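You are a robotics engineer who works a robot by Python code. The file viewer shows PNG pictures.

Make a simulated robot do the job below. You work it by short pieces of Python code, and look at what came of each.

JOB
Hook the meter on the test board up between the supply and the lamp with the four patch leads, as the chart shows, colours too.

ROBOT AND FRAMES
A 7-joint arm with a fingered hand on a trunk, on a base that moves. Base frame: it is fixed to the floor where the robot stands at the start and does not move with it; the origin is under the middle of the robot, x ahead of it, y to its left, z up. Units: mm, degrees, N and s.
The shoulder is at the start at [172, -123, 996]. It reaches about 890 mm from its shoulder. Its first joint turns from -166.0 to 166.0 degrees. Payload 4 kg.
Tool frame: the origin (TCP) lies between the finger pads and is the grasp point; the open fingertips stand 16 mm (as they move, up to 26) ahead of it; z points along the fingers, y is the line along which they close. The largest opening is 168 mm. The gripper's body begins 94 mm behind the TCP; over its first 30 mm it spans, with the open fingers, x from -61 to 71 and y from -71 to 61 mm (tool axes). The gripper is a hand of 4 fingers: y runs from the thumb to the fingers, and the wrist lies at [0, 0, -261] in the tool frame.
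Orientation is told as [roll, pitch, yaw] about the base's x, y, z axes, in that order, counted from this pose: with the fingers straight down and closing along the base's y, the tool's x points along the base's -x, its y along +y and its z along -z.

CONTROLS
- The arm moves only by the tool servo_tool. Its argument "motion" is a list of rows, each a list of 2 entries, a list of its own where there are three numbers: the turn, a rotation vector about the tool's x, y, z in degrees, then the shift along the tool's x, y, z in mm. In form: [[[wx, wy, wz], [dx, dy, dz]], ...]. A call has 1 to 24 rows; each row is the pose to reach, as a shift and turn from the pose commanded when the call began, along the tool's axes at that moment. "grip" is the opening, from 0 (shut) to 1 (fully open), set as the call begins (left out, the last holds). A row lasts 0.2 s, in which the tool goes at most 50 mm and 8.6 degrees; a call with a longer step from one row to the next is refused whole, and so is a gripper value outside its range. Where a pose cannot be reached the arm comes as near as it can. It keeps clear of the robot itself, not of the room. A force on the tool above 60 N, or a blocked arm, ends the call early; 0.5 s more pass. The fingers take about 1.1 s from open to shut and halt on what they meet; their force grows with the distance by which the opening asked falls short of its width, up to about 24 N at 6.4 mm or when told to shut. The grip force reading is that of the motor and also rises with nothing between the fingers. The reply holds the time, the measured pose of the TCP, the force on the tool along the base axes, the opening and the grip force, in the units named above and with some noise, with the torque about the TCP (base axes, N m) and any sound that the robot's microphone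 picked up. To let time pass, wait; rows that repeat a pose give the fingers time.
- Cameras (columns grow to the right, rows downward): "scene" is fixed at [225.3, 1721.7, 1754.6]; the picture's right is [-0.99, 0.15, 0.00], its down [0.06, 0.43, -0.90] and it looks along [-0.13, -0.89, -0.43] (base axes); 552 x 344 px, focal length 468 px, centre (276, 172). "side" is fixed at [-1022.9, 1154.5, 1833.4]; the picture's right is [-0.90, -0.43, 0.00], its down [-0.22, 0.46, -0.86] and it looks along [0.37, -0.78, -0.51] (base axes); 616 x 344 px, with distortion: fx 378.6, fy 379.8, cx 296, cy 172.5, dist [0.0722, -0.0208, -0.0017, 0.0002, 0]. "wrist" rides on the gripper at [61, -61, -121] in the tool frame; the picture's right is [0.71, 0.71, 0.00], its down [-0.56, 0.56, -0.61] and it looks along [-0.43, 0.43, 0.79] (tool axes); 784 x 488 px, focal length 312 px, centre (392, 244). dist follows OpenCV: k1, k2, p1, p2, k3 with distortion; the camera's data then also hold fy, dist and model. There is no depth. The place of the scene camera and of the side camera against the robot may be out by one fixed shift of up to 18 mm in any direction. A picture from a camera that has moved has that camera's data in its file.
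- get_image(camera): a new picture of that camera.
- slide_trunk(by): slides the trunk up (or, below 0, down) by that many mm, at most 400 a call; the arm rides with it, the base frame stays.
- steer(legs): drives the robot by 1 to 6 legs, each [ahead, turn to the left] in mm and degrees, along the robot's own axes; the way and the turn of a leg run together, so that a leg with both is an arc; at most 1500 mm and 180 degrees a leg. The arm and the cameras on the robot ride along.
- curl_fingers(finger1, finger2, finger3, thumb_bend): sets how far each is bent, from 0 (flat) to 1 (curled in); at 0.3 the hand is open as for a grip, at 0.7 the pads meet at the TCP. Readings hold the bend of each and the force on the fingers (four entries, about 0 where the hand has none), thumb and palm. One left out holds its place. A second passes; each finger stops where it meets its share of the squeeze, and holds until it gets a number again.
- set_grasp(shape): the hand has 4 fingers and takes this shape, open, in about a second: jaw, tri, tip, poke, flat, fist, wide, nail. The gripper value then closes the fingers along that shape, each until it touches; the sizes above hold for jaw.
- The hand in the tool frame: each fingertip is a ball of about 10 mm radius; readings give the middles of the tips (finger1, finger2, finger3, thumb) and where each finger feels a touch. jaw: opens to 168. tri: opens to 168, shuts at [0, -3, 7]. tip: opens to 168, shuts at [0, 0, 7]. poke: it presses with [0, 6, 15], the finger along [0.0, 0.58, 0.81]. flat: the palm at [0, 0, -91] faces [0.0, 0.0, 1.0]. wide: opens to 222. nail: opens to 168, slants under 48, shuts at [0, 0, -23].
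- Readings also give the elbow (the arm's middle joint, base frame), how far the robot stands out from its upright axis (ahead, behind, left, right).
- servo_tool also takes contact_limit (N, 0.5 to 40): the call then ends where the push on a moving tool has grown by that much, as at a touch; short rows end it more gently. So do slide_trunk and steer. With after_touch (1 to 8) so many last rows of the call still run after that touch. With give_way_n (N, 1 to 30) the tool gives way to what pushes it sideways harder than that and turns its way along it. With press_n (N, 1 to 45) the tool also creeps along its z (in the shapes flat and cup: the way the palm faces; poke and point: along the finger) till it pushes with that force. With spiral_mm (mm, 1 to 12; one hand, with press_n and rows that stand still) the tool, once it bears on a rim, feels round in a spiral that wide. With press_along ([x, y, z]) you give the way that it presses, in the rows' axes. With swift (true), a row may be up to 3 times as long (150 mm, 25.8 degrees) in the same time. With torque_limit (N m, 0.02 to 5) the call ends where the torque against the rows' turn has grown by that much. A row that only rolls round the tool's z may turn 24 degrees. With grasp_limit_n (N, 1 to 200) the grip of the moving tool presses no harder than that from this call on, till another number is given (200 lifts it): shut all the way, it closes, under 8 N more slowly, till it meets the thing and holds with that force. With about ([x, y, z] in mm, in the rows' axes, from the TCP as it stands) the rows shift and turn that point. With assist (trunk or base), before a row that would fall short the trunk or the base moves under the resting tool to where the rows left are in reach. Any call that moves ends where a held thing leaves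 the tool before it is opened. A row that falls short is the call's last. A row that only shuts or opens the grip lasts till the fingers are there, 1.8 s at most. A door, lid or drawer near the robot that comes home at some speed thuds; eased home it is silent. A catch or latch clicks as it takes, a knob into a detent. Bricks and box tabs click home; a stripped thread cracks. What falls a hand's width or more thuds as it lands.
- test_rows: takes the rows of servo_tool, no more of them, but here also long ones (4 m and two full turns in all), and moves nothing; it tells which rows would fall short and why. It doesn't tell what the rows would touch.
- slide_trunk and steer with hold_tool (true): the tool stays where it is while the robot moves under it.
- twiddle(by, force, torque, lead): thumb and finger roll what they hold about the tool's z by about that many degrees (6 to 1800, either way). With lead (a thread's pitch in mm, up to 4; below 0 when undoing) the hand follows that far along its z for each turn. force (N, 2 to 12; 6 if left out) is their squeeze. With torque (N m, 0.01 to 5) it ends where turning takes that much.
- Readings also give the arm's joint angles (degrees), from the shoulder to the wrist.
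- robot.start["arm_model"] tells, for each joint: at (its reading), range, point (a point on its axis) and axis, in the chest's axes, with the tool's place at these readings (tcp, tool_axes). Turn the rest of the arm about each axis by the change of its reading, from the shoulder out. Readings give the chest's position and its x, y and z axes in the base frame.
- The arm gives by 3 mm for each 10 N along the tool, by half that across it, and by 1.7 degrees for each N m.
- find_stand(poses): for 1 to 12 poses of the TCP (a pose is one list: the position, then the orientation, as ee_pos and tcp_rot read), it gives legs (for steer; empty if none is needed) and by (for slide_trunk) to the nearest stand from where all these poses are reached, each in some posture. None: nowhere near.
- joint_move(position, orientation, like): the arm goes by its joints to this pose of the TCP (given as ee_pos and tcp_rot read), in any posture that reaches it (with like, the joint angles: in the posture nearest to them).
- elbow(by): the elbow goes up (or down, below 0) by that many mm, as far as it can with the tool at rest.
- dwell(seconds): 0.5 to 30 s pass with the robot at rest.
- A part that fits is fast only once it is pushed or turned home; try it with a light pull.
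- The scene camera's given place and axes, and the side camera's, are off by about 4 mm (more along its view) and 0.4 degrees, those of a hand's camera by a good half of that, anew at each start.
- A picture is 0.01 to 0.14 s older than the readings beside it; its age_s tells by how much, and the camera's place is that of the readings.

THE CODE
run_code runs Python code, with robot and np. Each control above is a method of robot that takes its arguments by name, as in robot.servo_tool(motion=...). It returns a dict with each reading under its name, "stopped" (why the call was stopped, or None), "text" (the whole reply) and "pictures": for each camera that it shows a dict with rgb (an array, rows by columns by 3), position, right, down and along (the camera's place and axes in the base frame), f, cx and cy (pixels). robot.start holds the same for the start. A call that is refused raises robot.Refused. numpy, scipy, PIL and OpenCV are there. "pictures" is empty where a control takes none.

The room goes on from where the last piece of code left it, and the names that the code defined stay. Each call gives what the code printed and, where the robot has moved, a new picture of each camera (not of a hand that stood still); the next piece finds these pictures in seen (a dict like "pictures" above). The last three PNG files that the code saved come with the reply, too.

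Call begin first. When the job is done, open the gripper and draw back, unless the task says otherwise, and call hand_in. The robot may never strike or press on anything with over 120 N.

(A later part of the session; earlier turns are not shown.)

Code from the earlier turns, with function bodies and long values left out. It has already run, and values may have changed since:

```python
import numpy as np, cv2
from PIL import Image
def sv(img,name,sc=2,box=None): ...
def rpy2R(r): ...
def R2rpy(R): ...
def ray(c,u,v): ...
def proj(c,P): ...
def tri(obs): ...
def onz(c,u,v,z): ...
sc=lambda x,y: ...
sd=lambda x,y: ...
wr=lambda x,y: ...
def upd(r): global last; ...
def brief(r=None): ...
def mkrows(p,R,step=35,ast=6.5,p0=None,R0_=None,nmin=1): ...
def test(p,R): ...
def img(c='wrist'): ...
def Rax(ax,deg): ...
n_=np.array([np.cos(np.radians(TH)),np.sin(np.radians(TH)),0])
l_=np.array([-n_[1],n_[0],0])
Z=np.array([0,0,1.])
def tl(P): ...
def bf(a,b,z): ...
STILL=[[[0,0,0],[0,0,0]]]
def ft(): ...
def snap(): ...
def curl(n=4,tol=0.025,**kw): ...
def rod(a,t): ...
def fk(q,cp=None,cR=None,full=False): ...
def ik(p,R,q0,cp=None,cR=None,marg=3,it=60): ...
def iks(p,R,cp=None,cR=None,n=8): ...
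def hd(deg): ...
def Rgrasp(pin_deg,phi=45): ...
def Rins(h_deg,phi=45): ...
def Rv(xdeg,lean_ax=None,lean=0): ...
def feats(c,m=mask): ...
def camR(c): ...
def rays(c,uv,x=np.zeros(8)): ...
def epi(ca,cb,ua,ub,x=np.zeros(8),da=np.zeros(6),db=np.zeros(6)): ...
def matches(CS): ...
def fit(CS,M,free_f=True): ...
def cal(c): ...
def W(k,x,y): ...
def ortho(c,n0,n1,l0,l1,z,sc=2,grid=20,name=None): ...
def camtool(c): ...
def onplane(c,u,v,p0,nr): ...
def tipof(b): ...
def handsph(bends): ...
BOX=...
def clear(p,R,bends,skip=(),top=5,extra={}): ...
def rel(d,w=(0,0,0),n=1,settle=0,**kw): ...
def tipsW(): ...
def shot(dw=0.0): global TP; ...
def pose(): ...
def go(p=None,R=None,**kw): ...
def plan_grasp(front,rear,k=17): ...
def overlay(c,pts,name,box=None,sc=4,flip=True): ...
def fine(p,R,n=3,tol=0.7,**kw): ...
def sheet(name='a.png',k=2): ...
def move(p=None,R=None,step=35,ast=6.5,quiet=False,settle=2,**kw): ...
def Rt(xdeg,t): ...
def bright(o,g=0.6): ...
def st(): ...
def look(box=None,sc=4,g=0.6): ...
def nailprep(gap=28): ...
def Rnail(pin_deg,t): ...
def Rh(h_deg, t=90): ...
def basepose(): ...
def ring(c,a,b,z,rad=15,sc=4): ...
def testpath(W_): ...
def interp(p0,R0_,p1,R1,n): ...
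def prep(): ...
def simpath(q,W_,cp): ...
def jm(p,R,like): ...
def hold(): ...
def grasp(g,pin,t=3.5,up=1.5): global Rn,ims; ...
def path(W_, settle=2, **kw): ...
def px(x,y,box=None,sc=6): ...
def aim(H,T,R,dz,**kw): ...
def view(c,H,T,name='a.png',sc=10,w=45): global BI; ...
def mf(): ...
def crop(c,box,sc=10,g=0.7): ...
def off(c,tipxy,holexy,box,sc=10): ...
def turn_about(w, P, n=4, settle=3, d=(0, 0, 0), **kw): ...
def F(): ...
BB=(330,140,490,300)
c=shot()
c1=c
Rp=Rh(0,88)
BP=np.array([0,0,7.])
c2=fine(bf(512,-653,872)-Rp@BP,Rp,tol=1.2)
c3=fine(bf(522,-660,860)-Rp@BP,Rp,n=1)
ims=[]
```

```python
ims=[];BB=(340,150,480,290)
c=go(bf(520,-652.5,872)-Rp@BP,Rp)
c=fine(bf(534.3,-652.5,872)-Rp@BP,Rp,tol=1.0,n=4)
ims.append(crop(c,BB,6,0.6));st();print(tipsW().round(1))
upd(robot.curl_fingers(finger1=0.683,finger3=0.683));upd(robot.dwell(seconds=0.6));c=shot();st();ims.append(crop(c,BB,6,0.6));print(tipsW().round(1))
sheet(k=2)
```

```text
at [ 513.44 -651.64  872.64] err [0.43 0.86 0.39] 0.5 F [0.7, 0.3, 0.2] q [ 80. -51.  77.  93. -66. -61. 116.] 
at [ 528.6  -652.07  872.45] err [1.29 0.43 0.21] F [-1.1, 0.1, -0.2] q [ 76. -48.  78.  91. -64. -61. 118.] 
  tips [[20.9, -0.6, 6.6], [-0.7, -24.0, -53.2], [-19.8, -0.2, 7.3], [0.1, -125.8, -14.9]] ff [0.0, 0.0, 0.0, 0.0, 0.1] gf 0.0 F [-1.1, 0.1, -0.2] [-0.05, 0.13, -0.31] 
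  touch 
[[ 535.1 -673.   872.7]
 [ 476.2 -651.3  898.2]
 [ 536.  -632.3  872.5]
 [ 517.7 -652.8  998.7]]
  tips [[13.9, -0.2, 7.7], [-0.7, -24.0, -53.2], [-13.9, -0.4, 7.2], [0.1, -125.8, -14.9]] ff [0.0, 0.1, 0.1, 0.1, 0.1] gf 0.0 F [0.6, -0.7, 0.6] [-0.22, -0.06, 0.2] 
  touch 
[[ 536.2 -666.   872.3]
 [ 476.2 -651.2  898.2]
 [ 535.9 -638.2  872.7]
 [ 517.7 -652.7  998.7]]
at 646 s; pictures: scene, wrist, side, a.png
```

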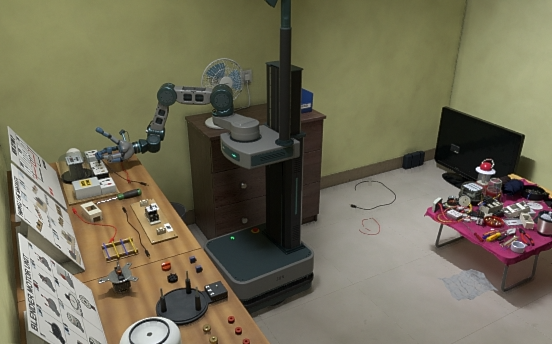

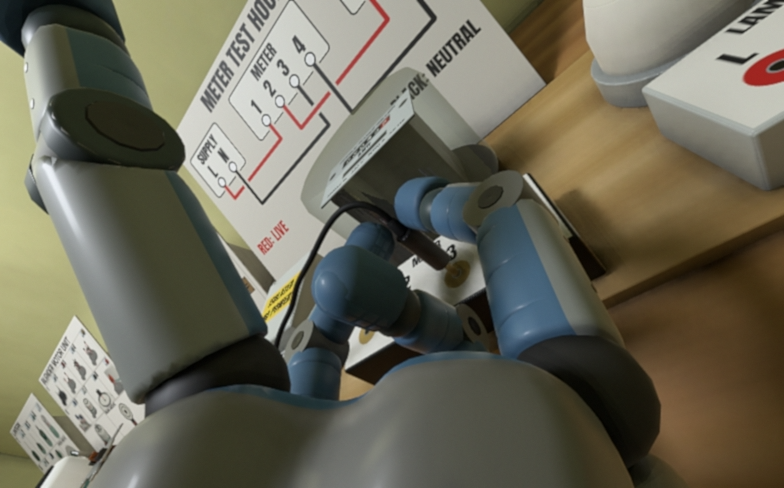

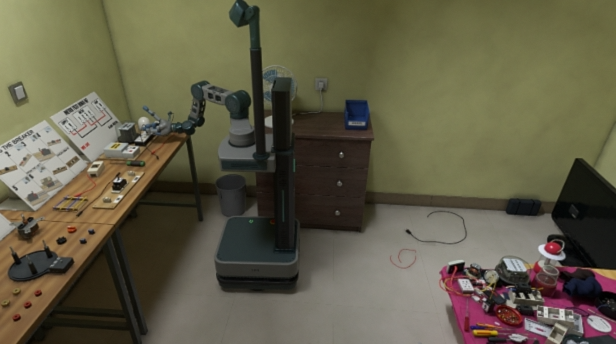

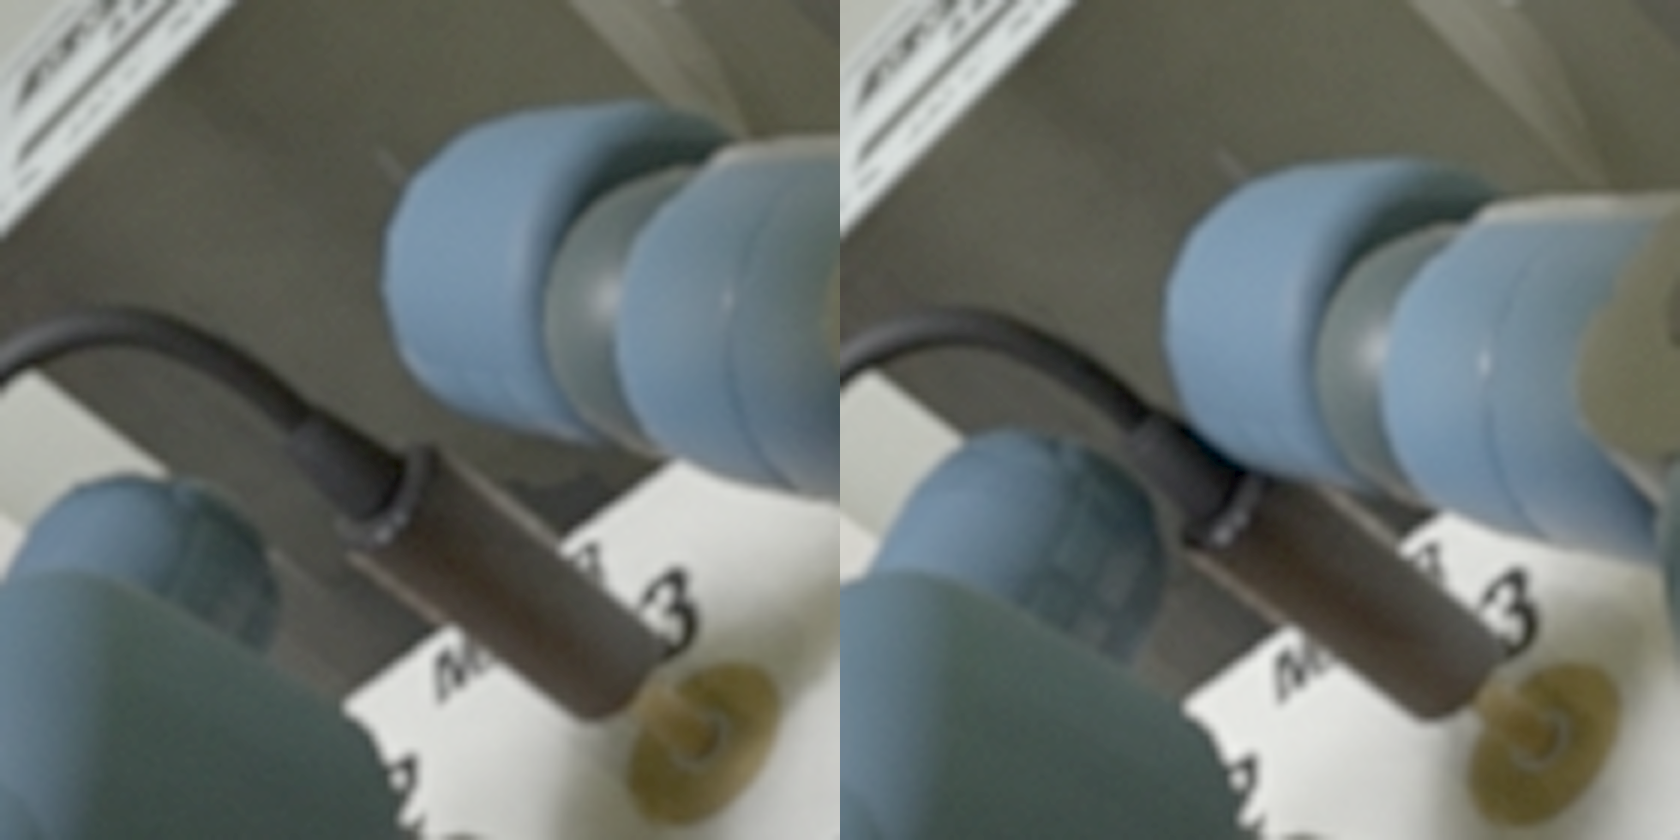

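```python
ims=[];BB=(360,170,480,290)
p0=c['tp'].copy()
rel(-1.2*n_,n=1,settle=2)
upd(robot.curl_fingers(finger1=0.692,finger3=0.692));upd(robot.dwell(seconds=0.6));c=shot();st();ims.append(crop(c,BB,5,0.6));print(tl(c['tp']-p0))
for i in range(5):
    r=rel(-2.5*Z,n=3,settle=3);c=shot();print(tl(c['tp']-p0),F(),r['stopped'],[l for l in r['text'].split('\n') if 'sound' in l or 'hear' in l]);ims.append(crop(c,BB,5,0.6))
    st()
    if F()[2]>14 or np.hypot(*F()[:2])>4:break
sheet(k=3)
```

```text
tips [[10.5, -0.2, 7.6], [-0.7, -24.0, -53.2], [-10.7, 0.1, 6.8], [0.1, -125.8, -14.9]] ff [1.3, 0.0, 1.2, 0.0, 0.0] gf 1.0 F [0.4, 0.7, 1.1] [0.18, -0.57, 0.53] 
  touch [[6.1, 6.2, 9.9], -, [-3.9, 2.5, 9.0], -]
[-4.54  0.03  0.15]
[-2.3  -0.61 -0.94] [-0.1  0.   4.1] None []
  tips [[10.5, -0.2, 7.6], [-0.7, -24.0, -53.2], [-10.7, 0.1, 6.8], [0.1, -125.8, -14.9]] ff [2.1, 0.1, 2.1, 0.2, 0.0] gf 1.7 F [0.4, -0.1, 3.4] [-0.07, 0.0, 4.08] 
  touch [[6.2, 6.1, 8.0], -, [-5.2, 4.8, 8.7], -]
[-2.47 -0.9  -5.47] [-0.1  0.1  1.8] None []
  tips [[11.2, -0.2, 7.4], [-0.7, -24.0, -53.2], [-12.8, -0.5, 5.8], [0.1, -125.8, -14.9]] ff [1.2, 0.0, 1.2, 0.0, 0.0] gf 1.4 F [-0.2, 0.0, 1.6] [-0.15, 0.02, 1.78] 
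  touch [[6.0, 4.1, 8.6], -, [-6.1, 4.1, 7.1], -]
[-1.86  0.07 -7.7 ] [-0.  -0.1  3. ] None []
  tips [[12.7, 0.1, 7.1], [-0.7, -24.0, -53.2], [-12.8, -0.5, 5.8], [0.1, -125.8, -14.9]] ff [2.0, 0.0, 1.8, 0.1, 0.0] gf 1.7 F [-0.6, 0.2, 2.5] [-0.02, -0.08, 3.05] 
  touch [[5.8, 2.3, 8.4], -, [-5.5, 3.0, 8.0], -]
[ -2.96  -0.25 -11.18] [-0.5 -0.3  1.3] None []
  tips [[12.7, 0.1, 7.1], [-0.7, -24.0, -53.2], [-12.8, -0.5, 5.8], [0.1, -125.8, -14.9]] ff [1.8, 0.0, 1.3, 0.0, 0.0] gf 1.9 F [-1.7, -1.3, 1.5] [-0.37, -0.51, 1.29] 
  touch [[7.0, 0.2, 10.8], -, [-4.6, -0.6, 7.7], -]
[ -1.84  -1.1  -12.68] [-1.2 -0.2  1.5] None []
  tips [[12.7, 0.1, 7.1], [-0.7, -24.0, -53.2], [-12.8, -0.5, 5.8], [0.1, -125.8, -14.9]] ff [1.9, 0.0, 1.3, 0.0, 0.0] gf 2.0 F [-0.6, -0.6, 1.6] [-1.04, -0.6, 1.47] 
  touch [[6.1, -0.5, 11.3], -, [-5.5, -0.5, 9.3], -]
at 655 s; pictures: scene, wrist, side, a.png
```

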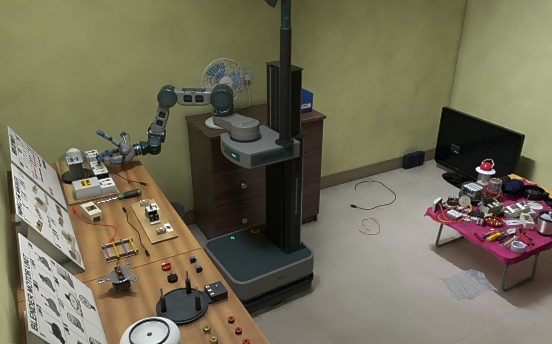

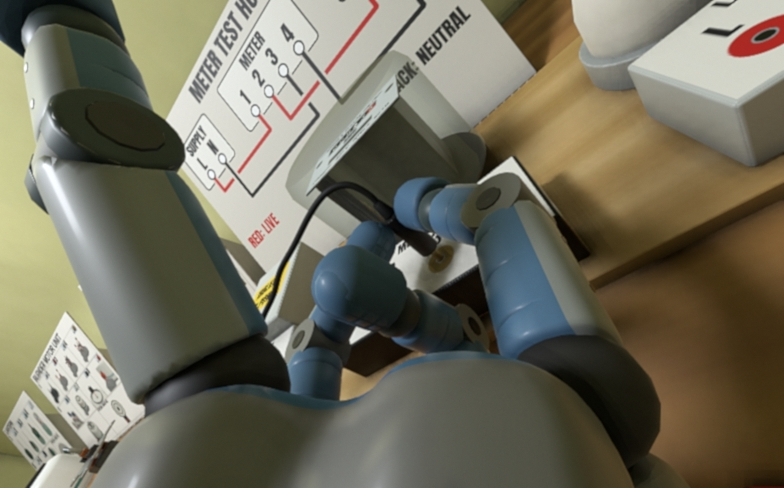

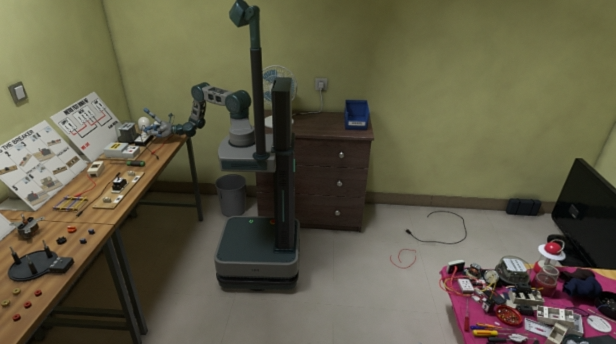

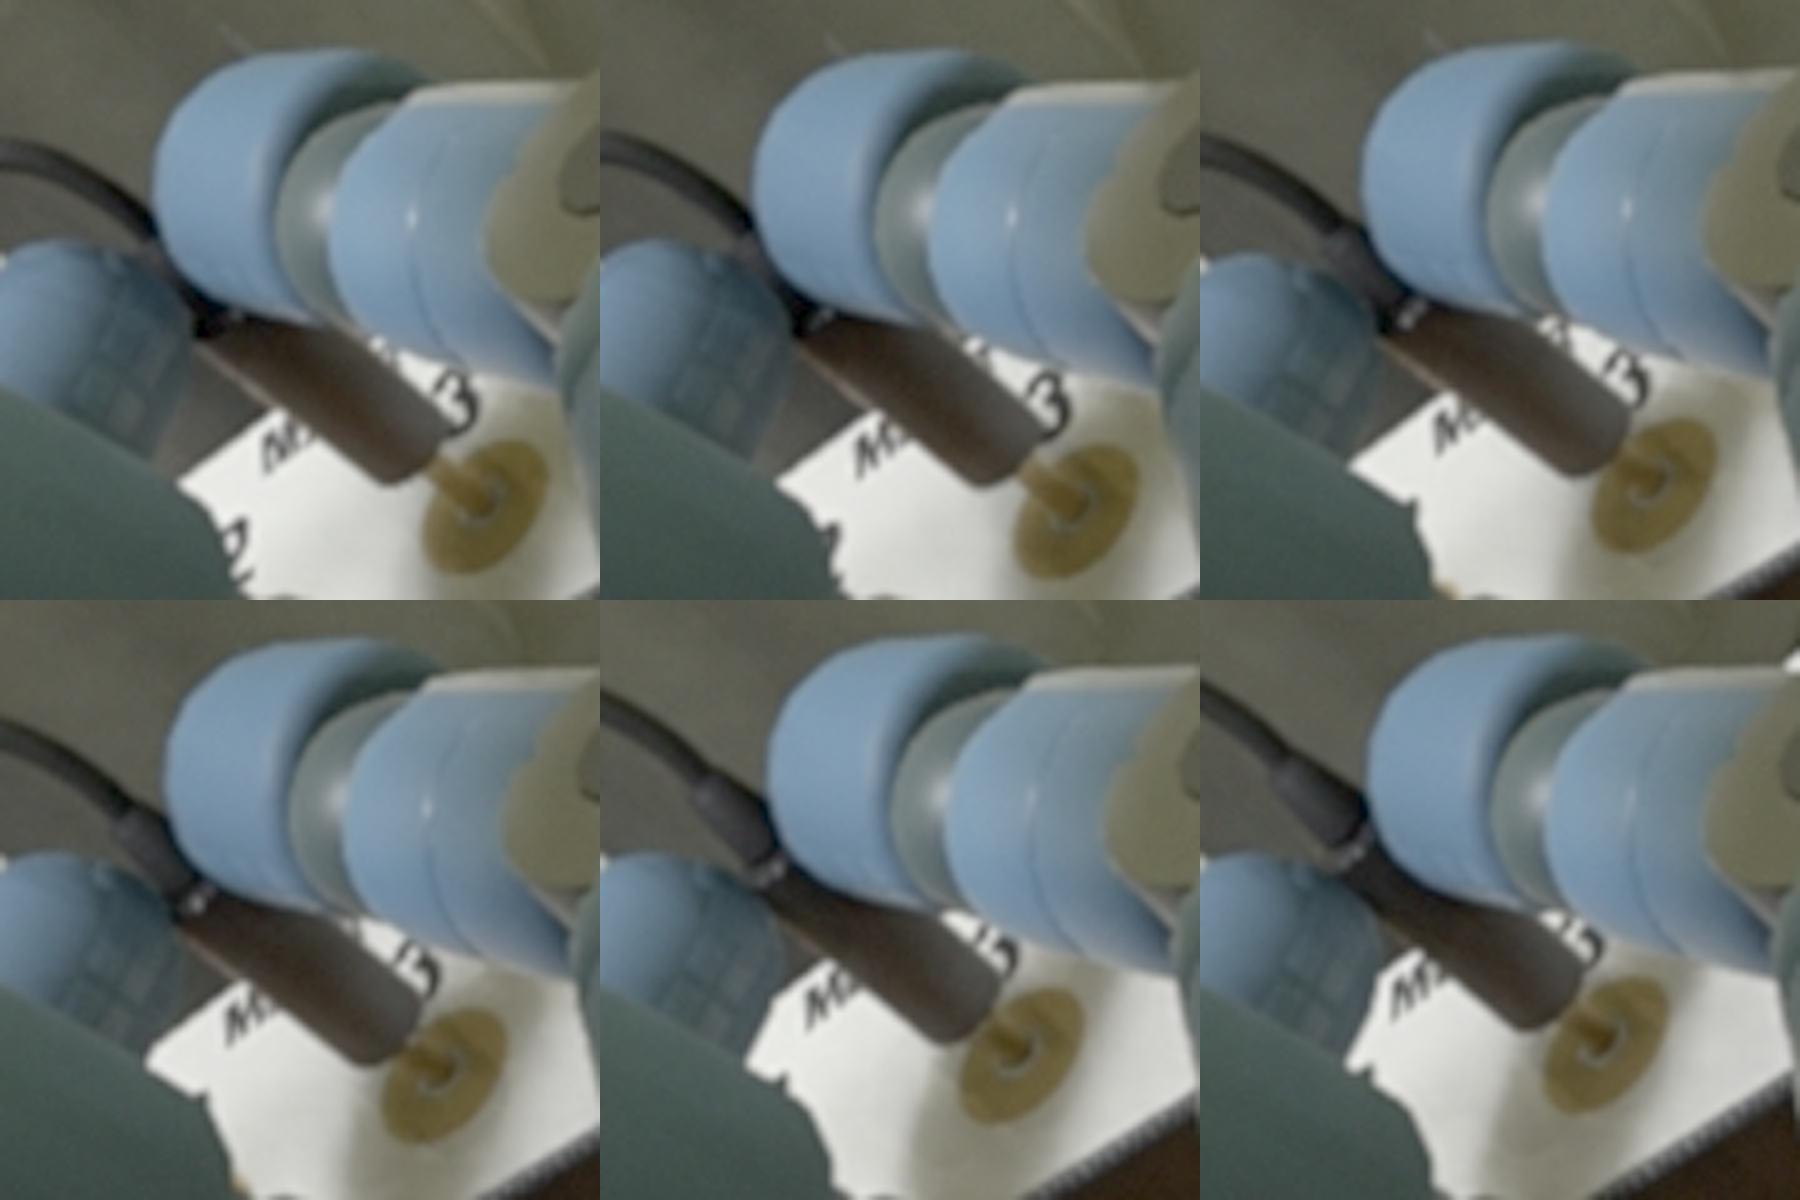

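```python
def snd(r): return [l for l in r['text'].split('\n') if 'sound' in l or 'hear' in l or 'click' in l]
ims=[]
upd(robot.curl_fingers(finger1=0.665,finger3=0.665));upd(robot.dwell(seconds=0.5))
c=fine(bf(535.5,-652.8,870.5)-Rp@BP,Rp,tol=1.0,n=3);ims.append(crop(c,BB,5,0.6))
p0=c['tp'].copy()
upd(robot.curl_fingers(finger1=0.72,finger3=0.72));upd(robot.dwell(seconds=0.6));c=shot();st();ims.append(crop(c,BB,5,0.6));print(tl(c['tp']-p0),F())
sheet(k=3)
```

```text
at [ 527.33 -650.78  871.99] err [-1.17  2.02  1.24] F [1.0, -0.3, 0.9] q [ 76. -48.  78.  90. -64. -61. 117.] 
  tips [[10.0, 0.4, 7.0], [-0.7, -24.0, -53.2], [-10.0, 0.1, 7.1], [0.1, -125.8, -14.9]] ff [4.0, 0.0, 5.1, 0.1, 0.1] gf 4.6 F [-0.7, -0.6, -1.0] [-0.39, -0.59, 0.45] 
  touch [[3.6, 0.7, 7.3], -, [-2.7, 1.6, 7.7], -]
[-0.24 -0.12  0.03] [-0.6 -0.4  0.4]
at 660 s; pictures: scene, wrist, side, a.png
```

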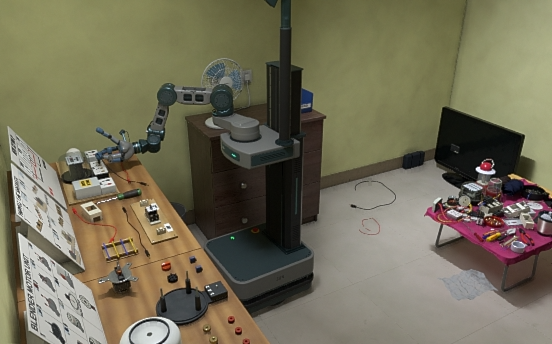

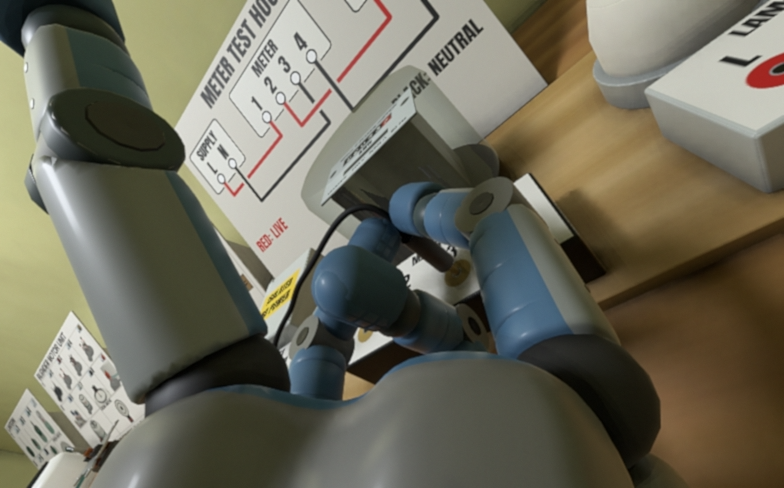

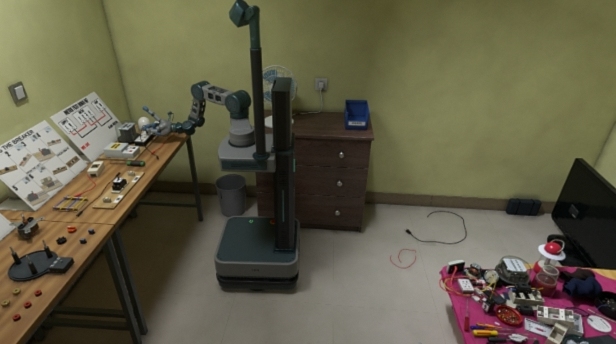

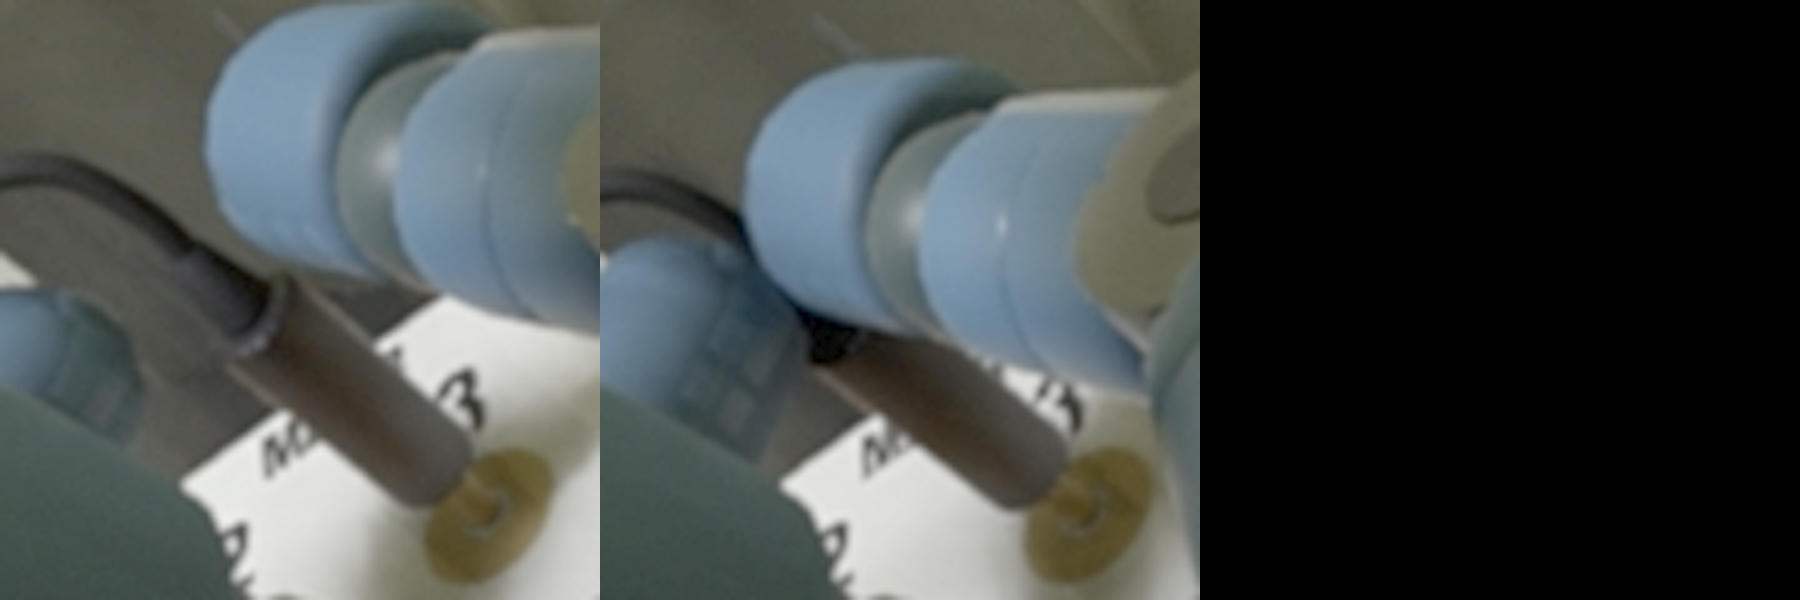

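```python
ims=[]
for i in range(6):
    r=rel(-2.5*Z,n=3,settle=3);c=shot();print(tl(c['tp']-p0),F(),r['stopped'],snd(r));ims.append(crop(c,BB,5,0.6))
    st()
    if F()[2]>14 or np.hypot(*F()[:2])>4:break
sheet(k=3)
```

```text
[-0.21  0.63 -1.27] [-0.6 -0.5  2.7] None []
  tips [[10.0, 0.4, 7.0], [-0.7, -24.0, -53.2], [-10.0, 0.1, 7.1], [0.1, -125.8, -14.9]] ff [4.4, 0.1, 5.2, 0.0, 0.1] gf 4.9 F [-0.6, -0.7, 2.8] [-0.39, -0.7, 2.74] 
  touch [[3.2, 1.7, 7.6], -, [-3.0, 0.9, 8.0], -]
[ 1.35  0.21 -1.89] [-0.7 -0.7  7.3] None []
  tips [[10.0, 0.4, 7.0], [-0.7, -24.0, -53.2], [-10.0, 0.5, 6.2], [0.1, -125.8, -14.9]] ff [5.1, 0.0, 5.3, 0.0, 0.0] gf 5.3 F [-0.3, -0.8, 7.5] [-0.37, -0.88, 7.29] 
  touch [[2.8, 0.2, 8.3], -, [-2.7, 0.9, 7.6], -]
[ 0.28  0.82 -2.97] [-1.1 -0.9 10.3] None []
  tips [[10.0, 0.4, 7.0], [-0.7, -24.0, -53.2], [-10.0, 0.5, 6.2], [0.1, -125.8, -14.9]] ff [5.5, 0.0, 5.4, 0.0, 0.0] gf 6.1 F [0.0, -0.7, 10.8] [-0.73, -1.27, 10.27] 
  touch [[2.6, 0.7, 7.5], -, [-2.9, 0.9, 7.2], -]
[ 0.94 -1.18 -3.69] [-1.7 -0.6 12.3] None []
  tips [[10.0, 0.4, 7.0], [-0.7, -24.0, -53.2], [-8.2, 0.9, 5.8], [0.1, -125.8, -14.9]] ff [5.6, 0.1, 6.7, 0.0, 0.0] gf 6.2 F [-1.3, -0.5, 13.0] [-1.39, -1.2, 12.3] 
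  touch [[3.4, 1.0, 7.7], -, [-1.6, 0.9, 8.2], -]
[ 1.13 -1.85 -4.54] [-2.  -0.4 14.2] None []
  tips [[10.9, -0.1, 6.8], [-0.7, -24.0, -53.2], [-8.2, 0.9, 5.8], [0.1, -125.8, -14.9]] ff [6.0, 0.1, 7.0, 0.1, 0.0] gf 6.8 F [-2.5, -0.7, 13.5] [-1.76, -1.12, 14.15] 
  touch [[4.5, 1.3, 8.5], -, [-2.6, 1.2, 8.0], -]
at 667 s; pictures: scene, wrist, side, a.png
```

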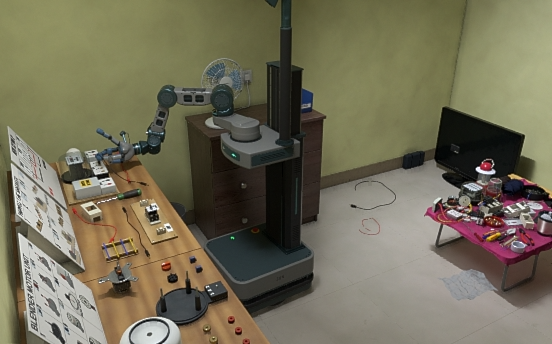

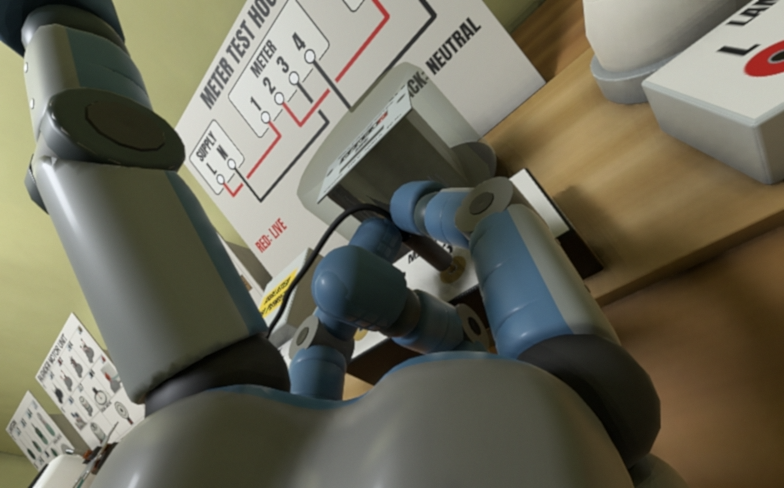

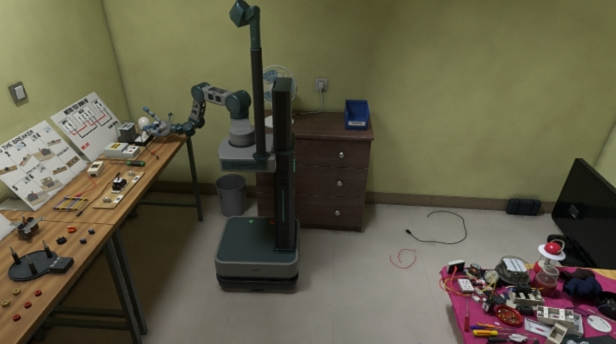

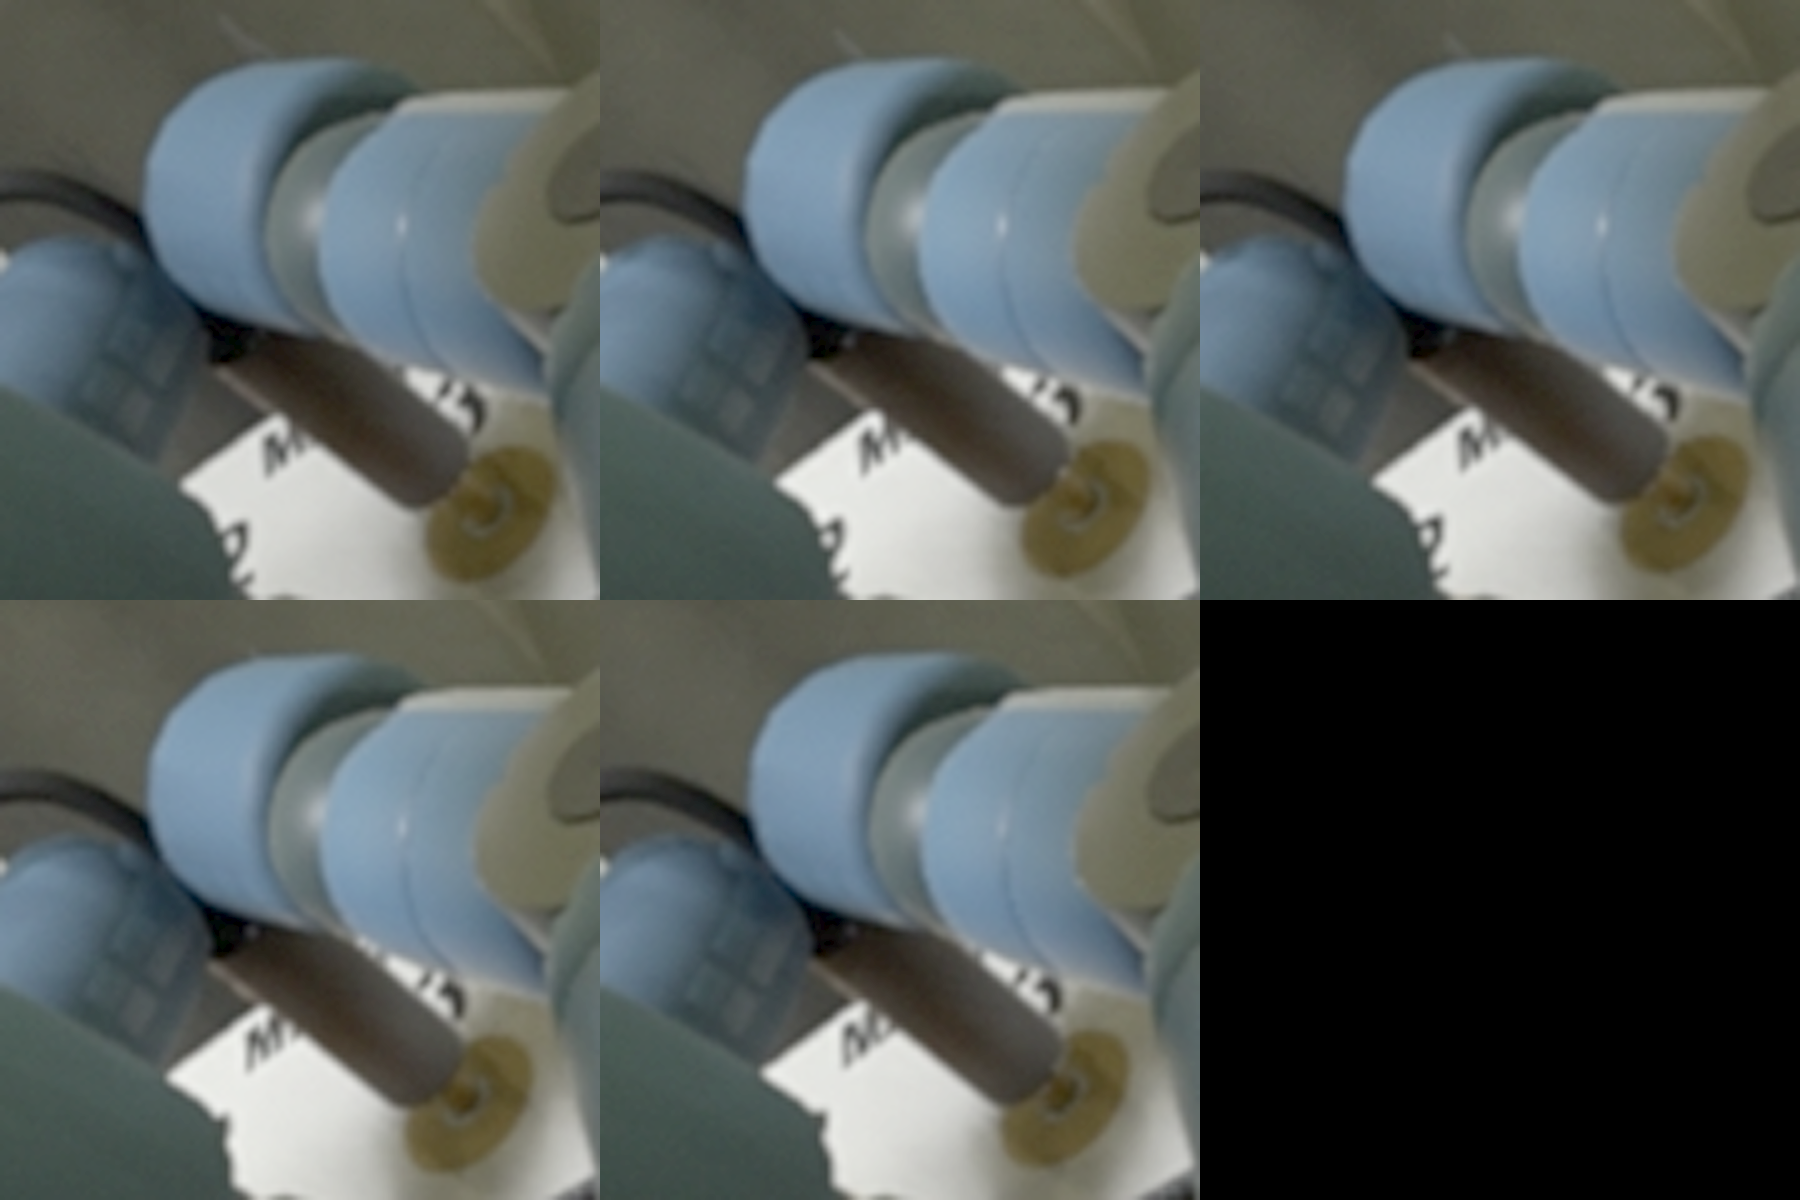

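```python
ims=[]
for i in range(6):
    f=F()
    r=rel(-2.5*Z+np.clip(0.35*f[0],-1,1)*n_+np.clip(0.35*f[1],-1,1)*l_,n=3,settle=3);c=shot();print(tl(c['tp']-p0),F(),r['stopped'],snd(r));ims.append(crop(c,BB,5,0.6))
    st()
    if F()[2]>24 or np.hypot(*F()[:2])>5 or hold()<2:break
sheet(k=3)
```

```text
[ 0.99 -0.81 -7.39] [-2.2 -0.3 14.2] None []
  tips [[10.9, -0.1, 6.8], [-0.7, -24.0, -53.2], [-9.1, -0.6, 4.9], [0.1, -125.8, -14.9]] ff [11.1, 0.0, 10.3, 0.0, 0.1] gf 10.4 F [-2.2, -0.7, 14.8] [-1.98, -1.06, 14.18] 
  touch [[5.1, 2.7, 7.8], -, [-2.7, 2.3, 7.1], -]
[  0.65  -0.75 -12.01] [-1.  -0.5 10.2] None ['heard: snap']
  tips [[10.9, -0.1, 6.8], [-0.7, -24.0, -53.2], [-9.1, -0.5, 6.4], [0.1, -125.8, -14.9]] ff [10.4, 0.1, 8.9, 0.1, 0.1] gf 10.3 F [-0.1, -1.4, 10.4] [-0.77, -0.83, 10.16] 
  touch [[5.8, 2.8, 8.4], -, [-2.7, 2.2, 7.0], -]
[  0.48  -0.5  -12.47] [-0.6 -0.5 12.1] None []
  tips [[10.9, -0.1, 6.8], [-0.7, -24.0, -53.2], [-9.1, -0.5, 6.4], [0.1, -125.8, -14.9]] ff [10.7, 0.0, 9.3, 0.0, 0.0] gf 9.7 F [0.3, -1.1, 11.9] [-0.35, -0.65, 12.12] 
  touch [[5.3, 2.4, 8.1], -, [-2.3, 2.2, 7.4], -]
[ -0.61  -1.88 -13.24] [-1.4 -0.9 19. ] None []
  tips [[10.9, -0.1, 6.8], [-0.7, -24.0, -53.2], [-9.1, -0.5, 6.4], [0.1, -125.8, -14.9]] ff [12.9, 0.0, 11.4, 0.0, 0.0] gf 12.2 F [-1.7, -1.1, 18.8] [-0.99, -1.33, 19.0] 
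  touch [[5.6, 2.7, 7.6], -, [-3.9, 3.2, 7.4], -]
[ -1.89  -0.8  -12.23] [-0.8 -0.2 23.3] None []
  tips [[10.9, -0.1, 6.8], [-0.7, -24.0, -53.2], [-9.1, -0.5, 6.4], [0.1, -125.8, -14.9]] ff [13.8, 0.1, 13.2, 0.0, 0.0] gf 12.7 F [-1.1, -1.2, 23.7] [-0.64, -0.45, 23.32] 
  touch [[6.2, 3.6, 8.0], -, [-4.0, 4.4, 7.1], -]
[ -2.24  -1.71 -13.54] [-0.4 -0.7 26.1] None []
  tips [[10.9, -0.1, 6.8], [-0.7, -24.0, -53.2], [-9.1, -0.5, 6.4], [0.1, -125.8, -14.9]] ff [15.3, 0.1, 13.6, 0.0, 0.0] gf 14.6 F [-0.8, -1.5, 26.4] [-0.16, -0.8, 26.1] 
  touch [[6.1, 3.8, 8.4], -, [-3.9, 3.7, 6.6], -]
at 675 s; pictures: scene, wrist, side, a.png
```

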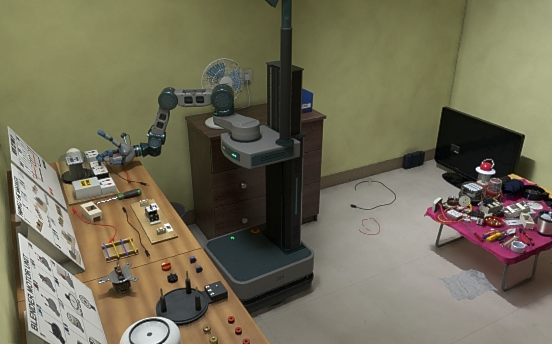

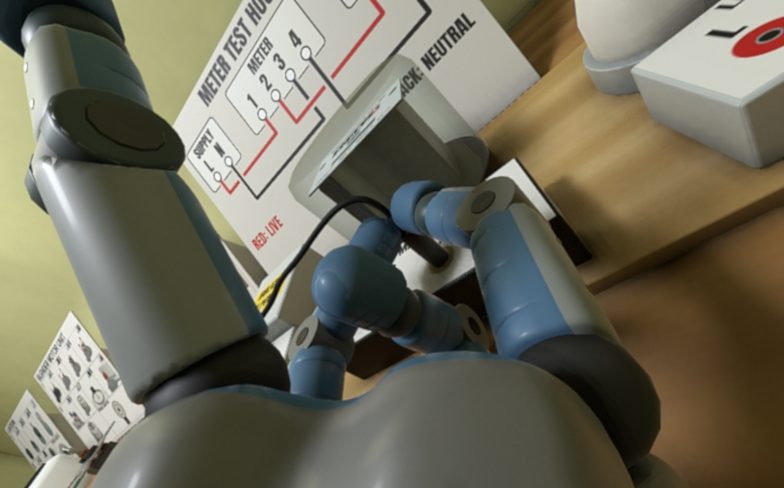

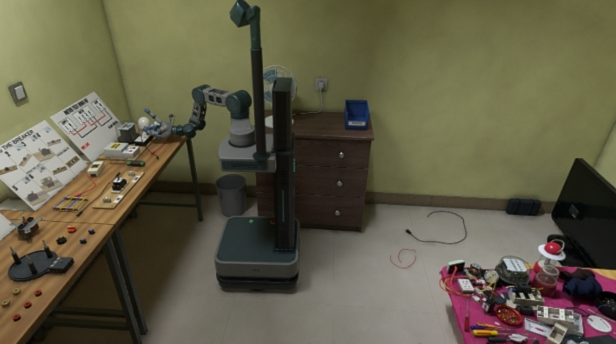

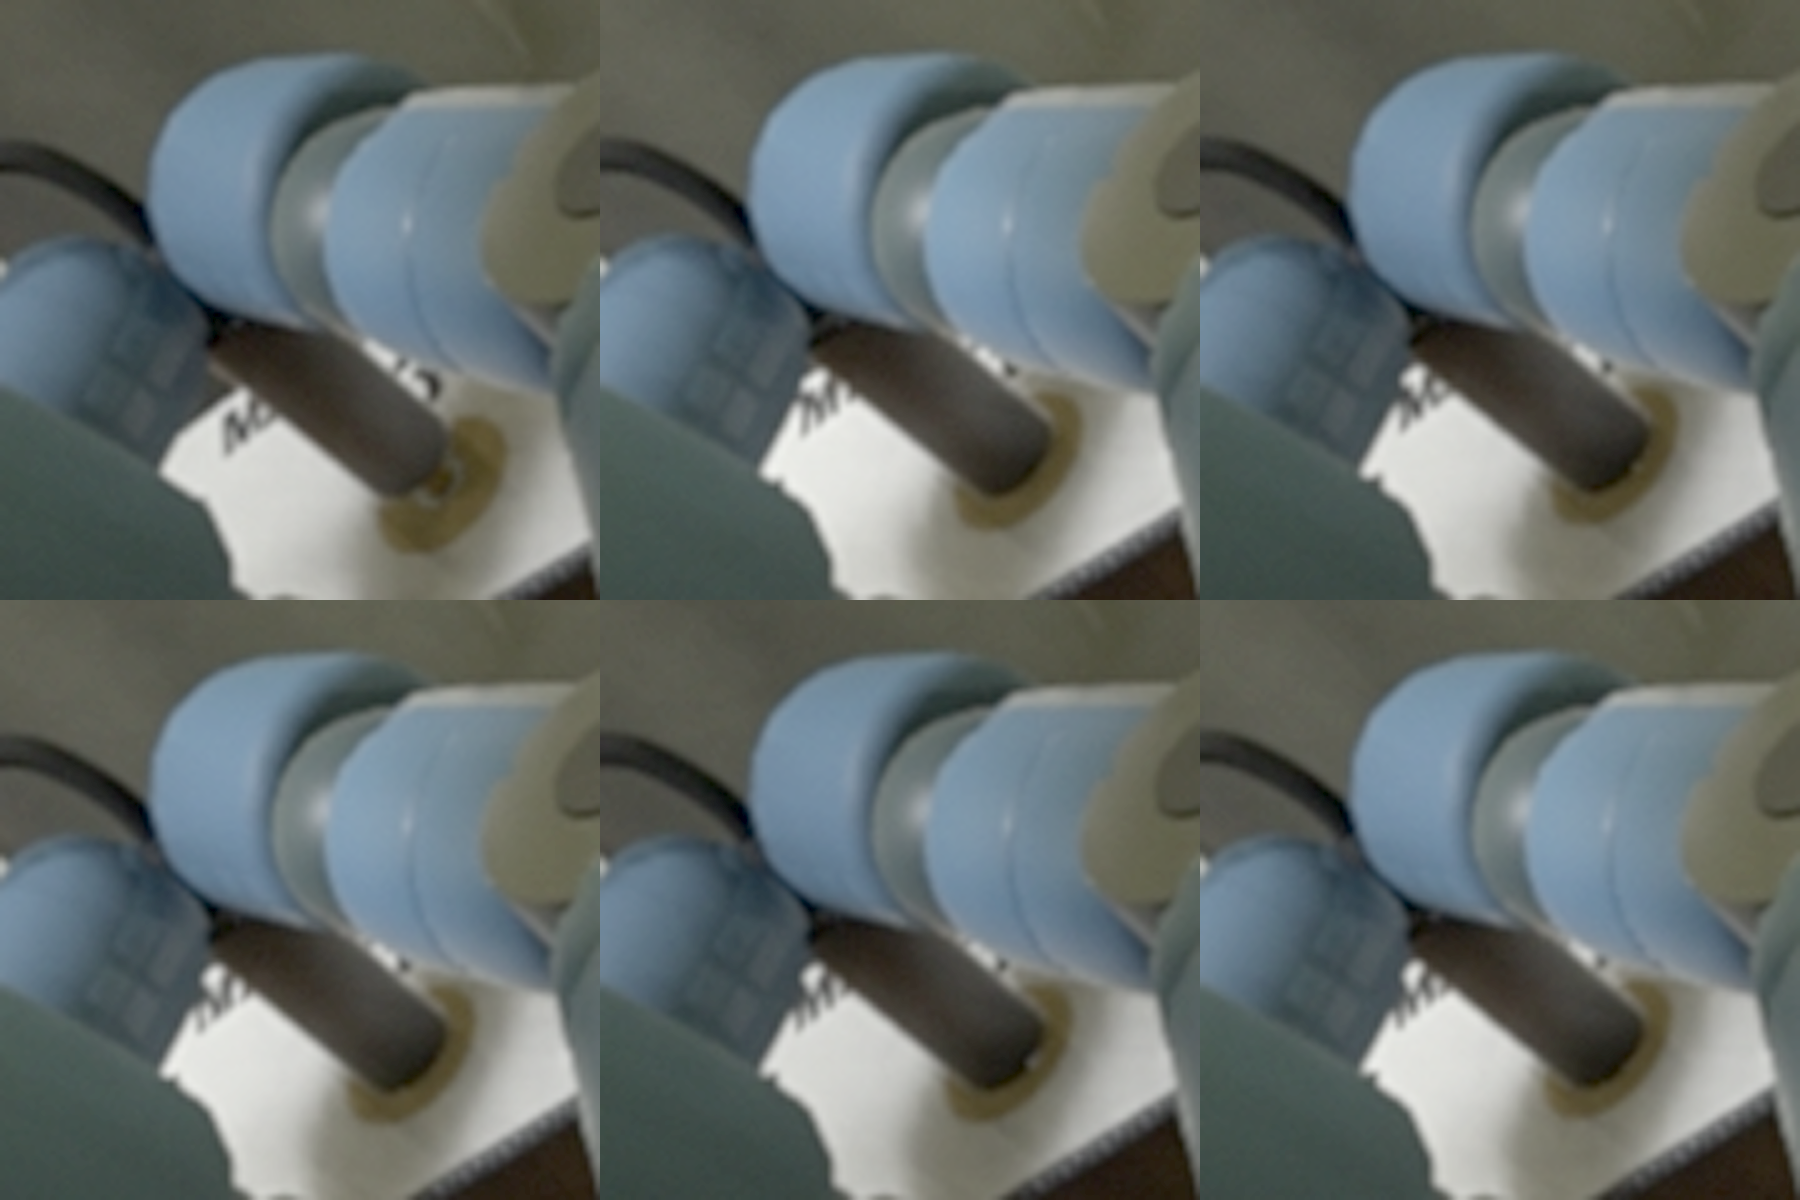

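```python
def unload(pull=-1.5):
    for i in range(12):
        f=F()
        if f[2]<pull:break
        dz=np.clip((f[2]-pull)*0.45,1.0,4)
        r=rel(dz*Z,n=2,settle=3);c=shot();print('  up',tl(c['tp']).round(1),F(),snd(r),round(hold(),1))
unload()
ims=[crop(shot(),BB,5,0.6)]
upd(robot.curl_fingers(finger1=0.655,finger3=0.655));upd(robot.dwell(seconds=0.5));c=shot();ims.append(crop(c,BB,5,0.6));st()
r=rel(-40*n_,n=4,settle=2);c=shot();ims.append(crop(c,BB,5,0.6));st()
sheet(k=3)
```

```text
up [ 524.5 -651.7  858.8] [ 0.5 -1.3 21.1] [] 12.2
  up [ 525.7 -652.5  859. ] [-0.6 -1.3 13.2] [] 9.8
  up [ 525.1 -651.4  860.2] [ 0.4 -1.4  7.3] [] 8.2
  up [ 526.1 -652.9  860.2] [-0.3 -1.9  0.6] [] 6.8
  up [ 527.9 -652.1  861.6] [-0.4 -0.8 -0.7] [] 5.1
  up [ 527.9 -652.2  862. ] [-0.2 -0.3 -1.4] [] 5.8
  up [ 526.  -651.3  863.2] [-0.1 -0.6 -3.5] [] 6.0
  tips [[20.3, 0.3, 7.4], [-0.7, -24.0, -53.2], [-19.8, -0.5, 6.1], [0.1, -125.8, -14.9]] ff [0.1, 0.0, 0.0, 0.0, 0.0] gf 0.0 F [-0.1, 0.6, 0.3] [0.27, -0.15, -0.17] 
  touch 
  tips [[20.3, 0.3, 7.4], [-0.7, -24.0, -53.2], [-19.8, -0.5, 6.1], [0.1, -125.8, -14.9]] ff [0.0, 0.1, 0.0, 0.1, 0.0] gf 0.1 F [0.1, -1.4, 0.2] [-0.82, 0.04, 0.06] 
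  touch
at 687 s; pictures: scene, wrist, side, a.png
```

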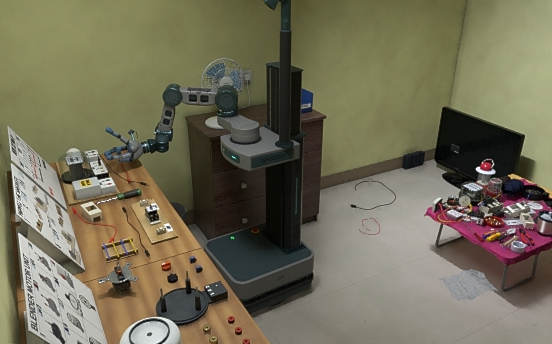

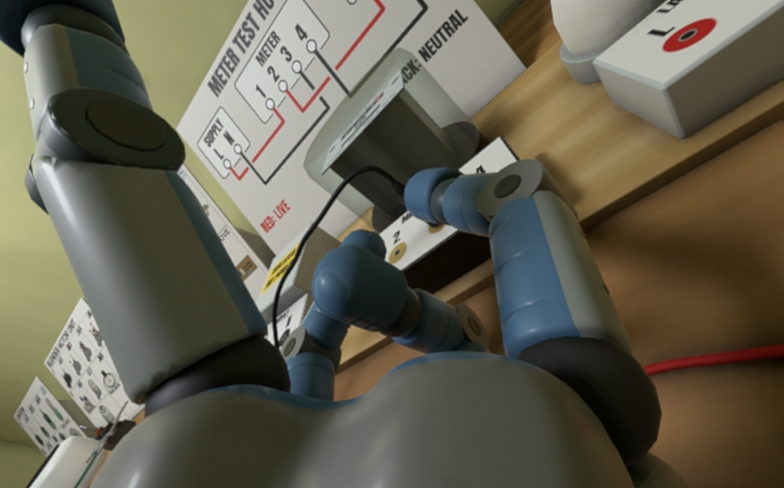

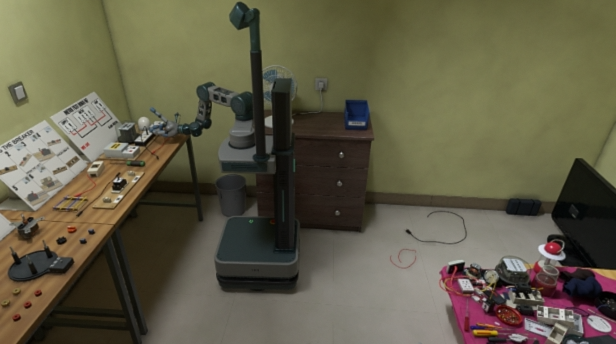

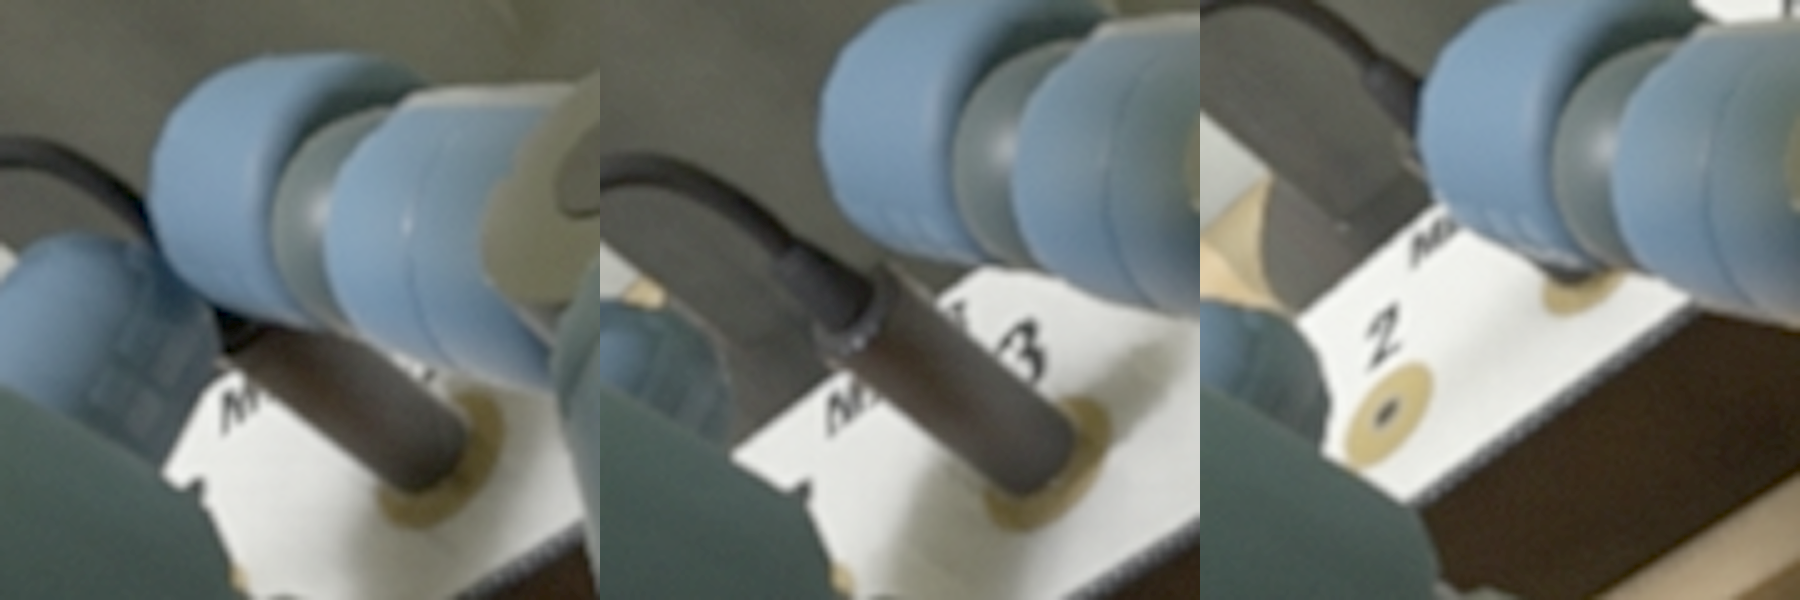

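```python
p1,R1=pose()
W_=[(bf(450,-640,930),Rh(0,80)),(bf(440,-560,960),Rh(0,40))]
print(testpath(W_))
c=path(W_)
o=ortho(c,330,700,-800,-330,790,2.5,20,None);Image.fromarray(bright(o,0.75)).save('a.png')
sv(c['rgb'],'b.png',2)
```

```text
every row is in reach
at [ 439.7  -560.31  957.89] err [-0.3  -0.31 -2.11] 0.3 q [ 34. -11.   2. 136. -13.   3. 165.] hold 0.0 chest 1083.3
at 690 s; pictures: scene, wrist, side, a.png, b.png
```

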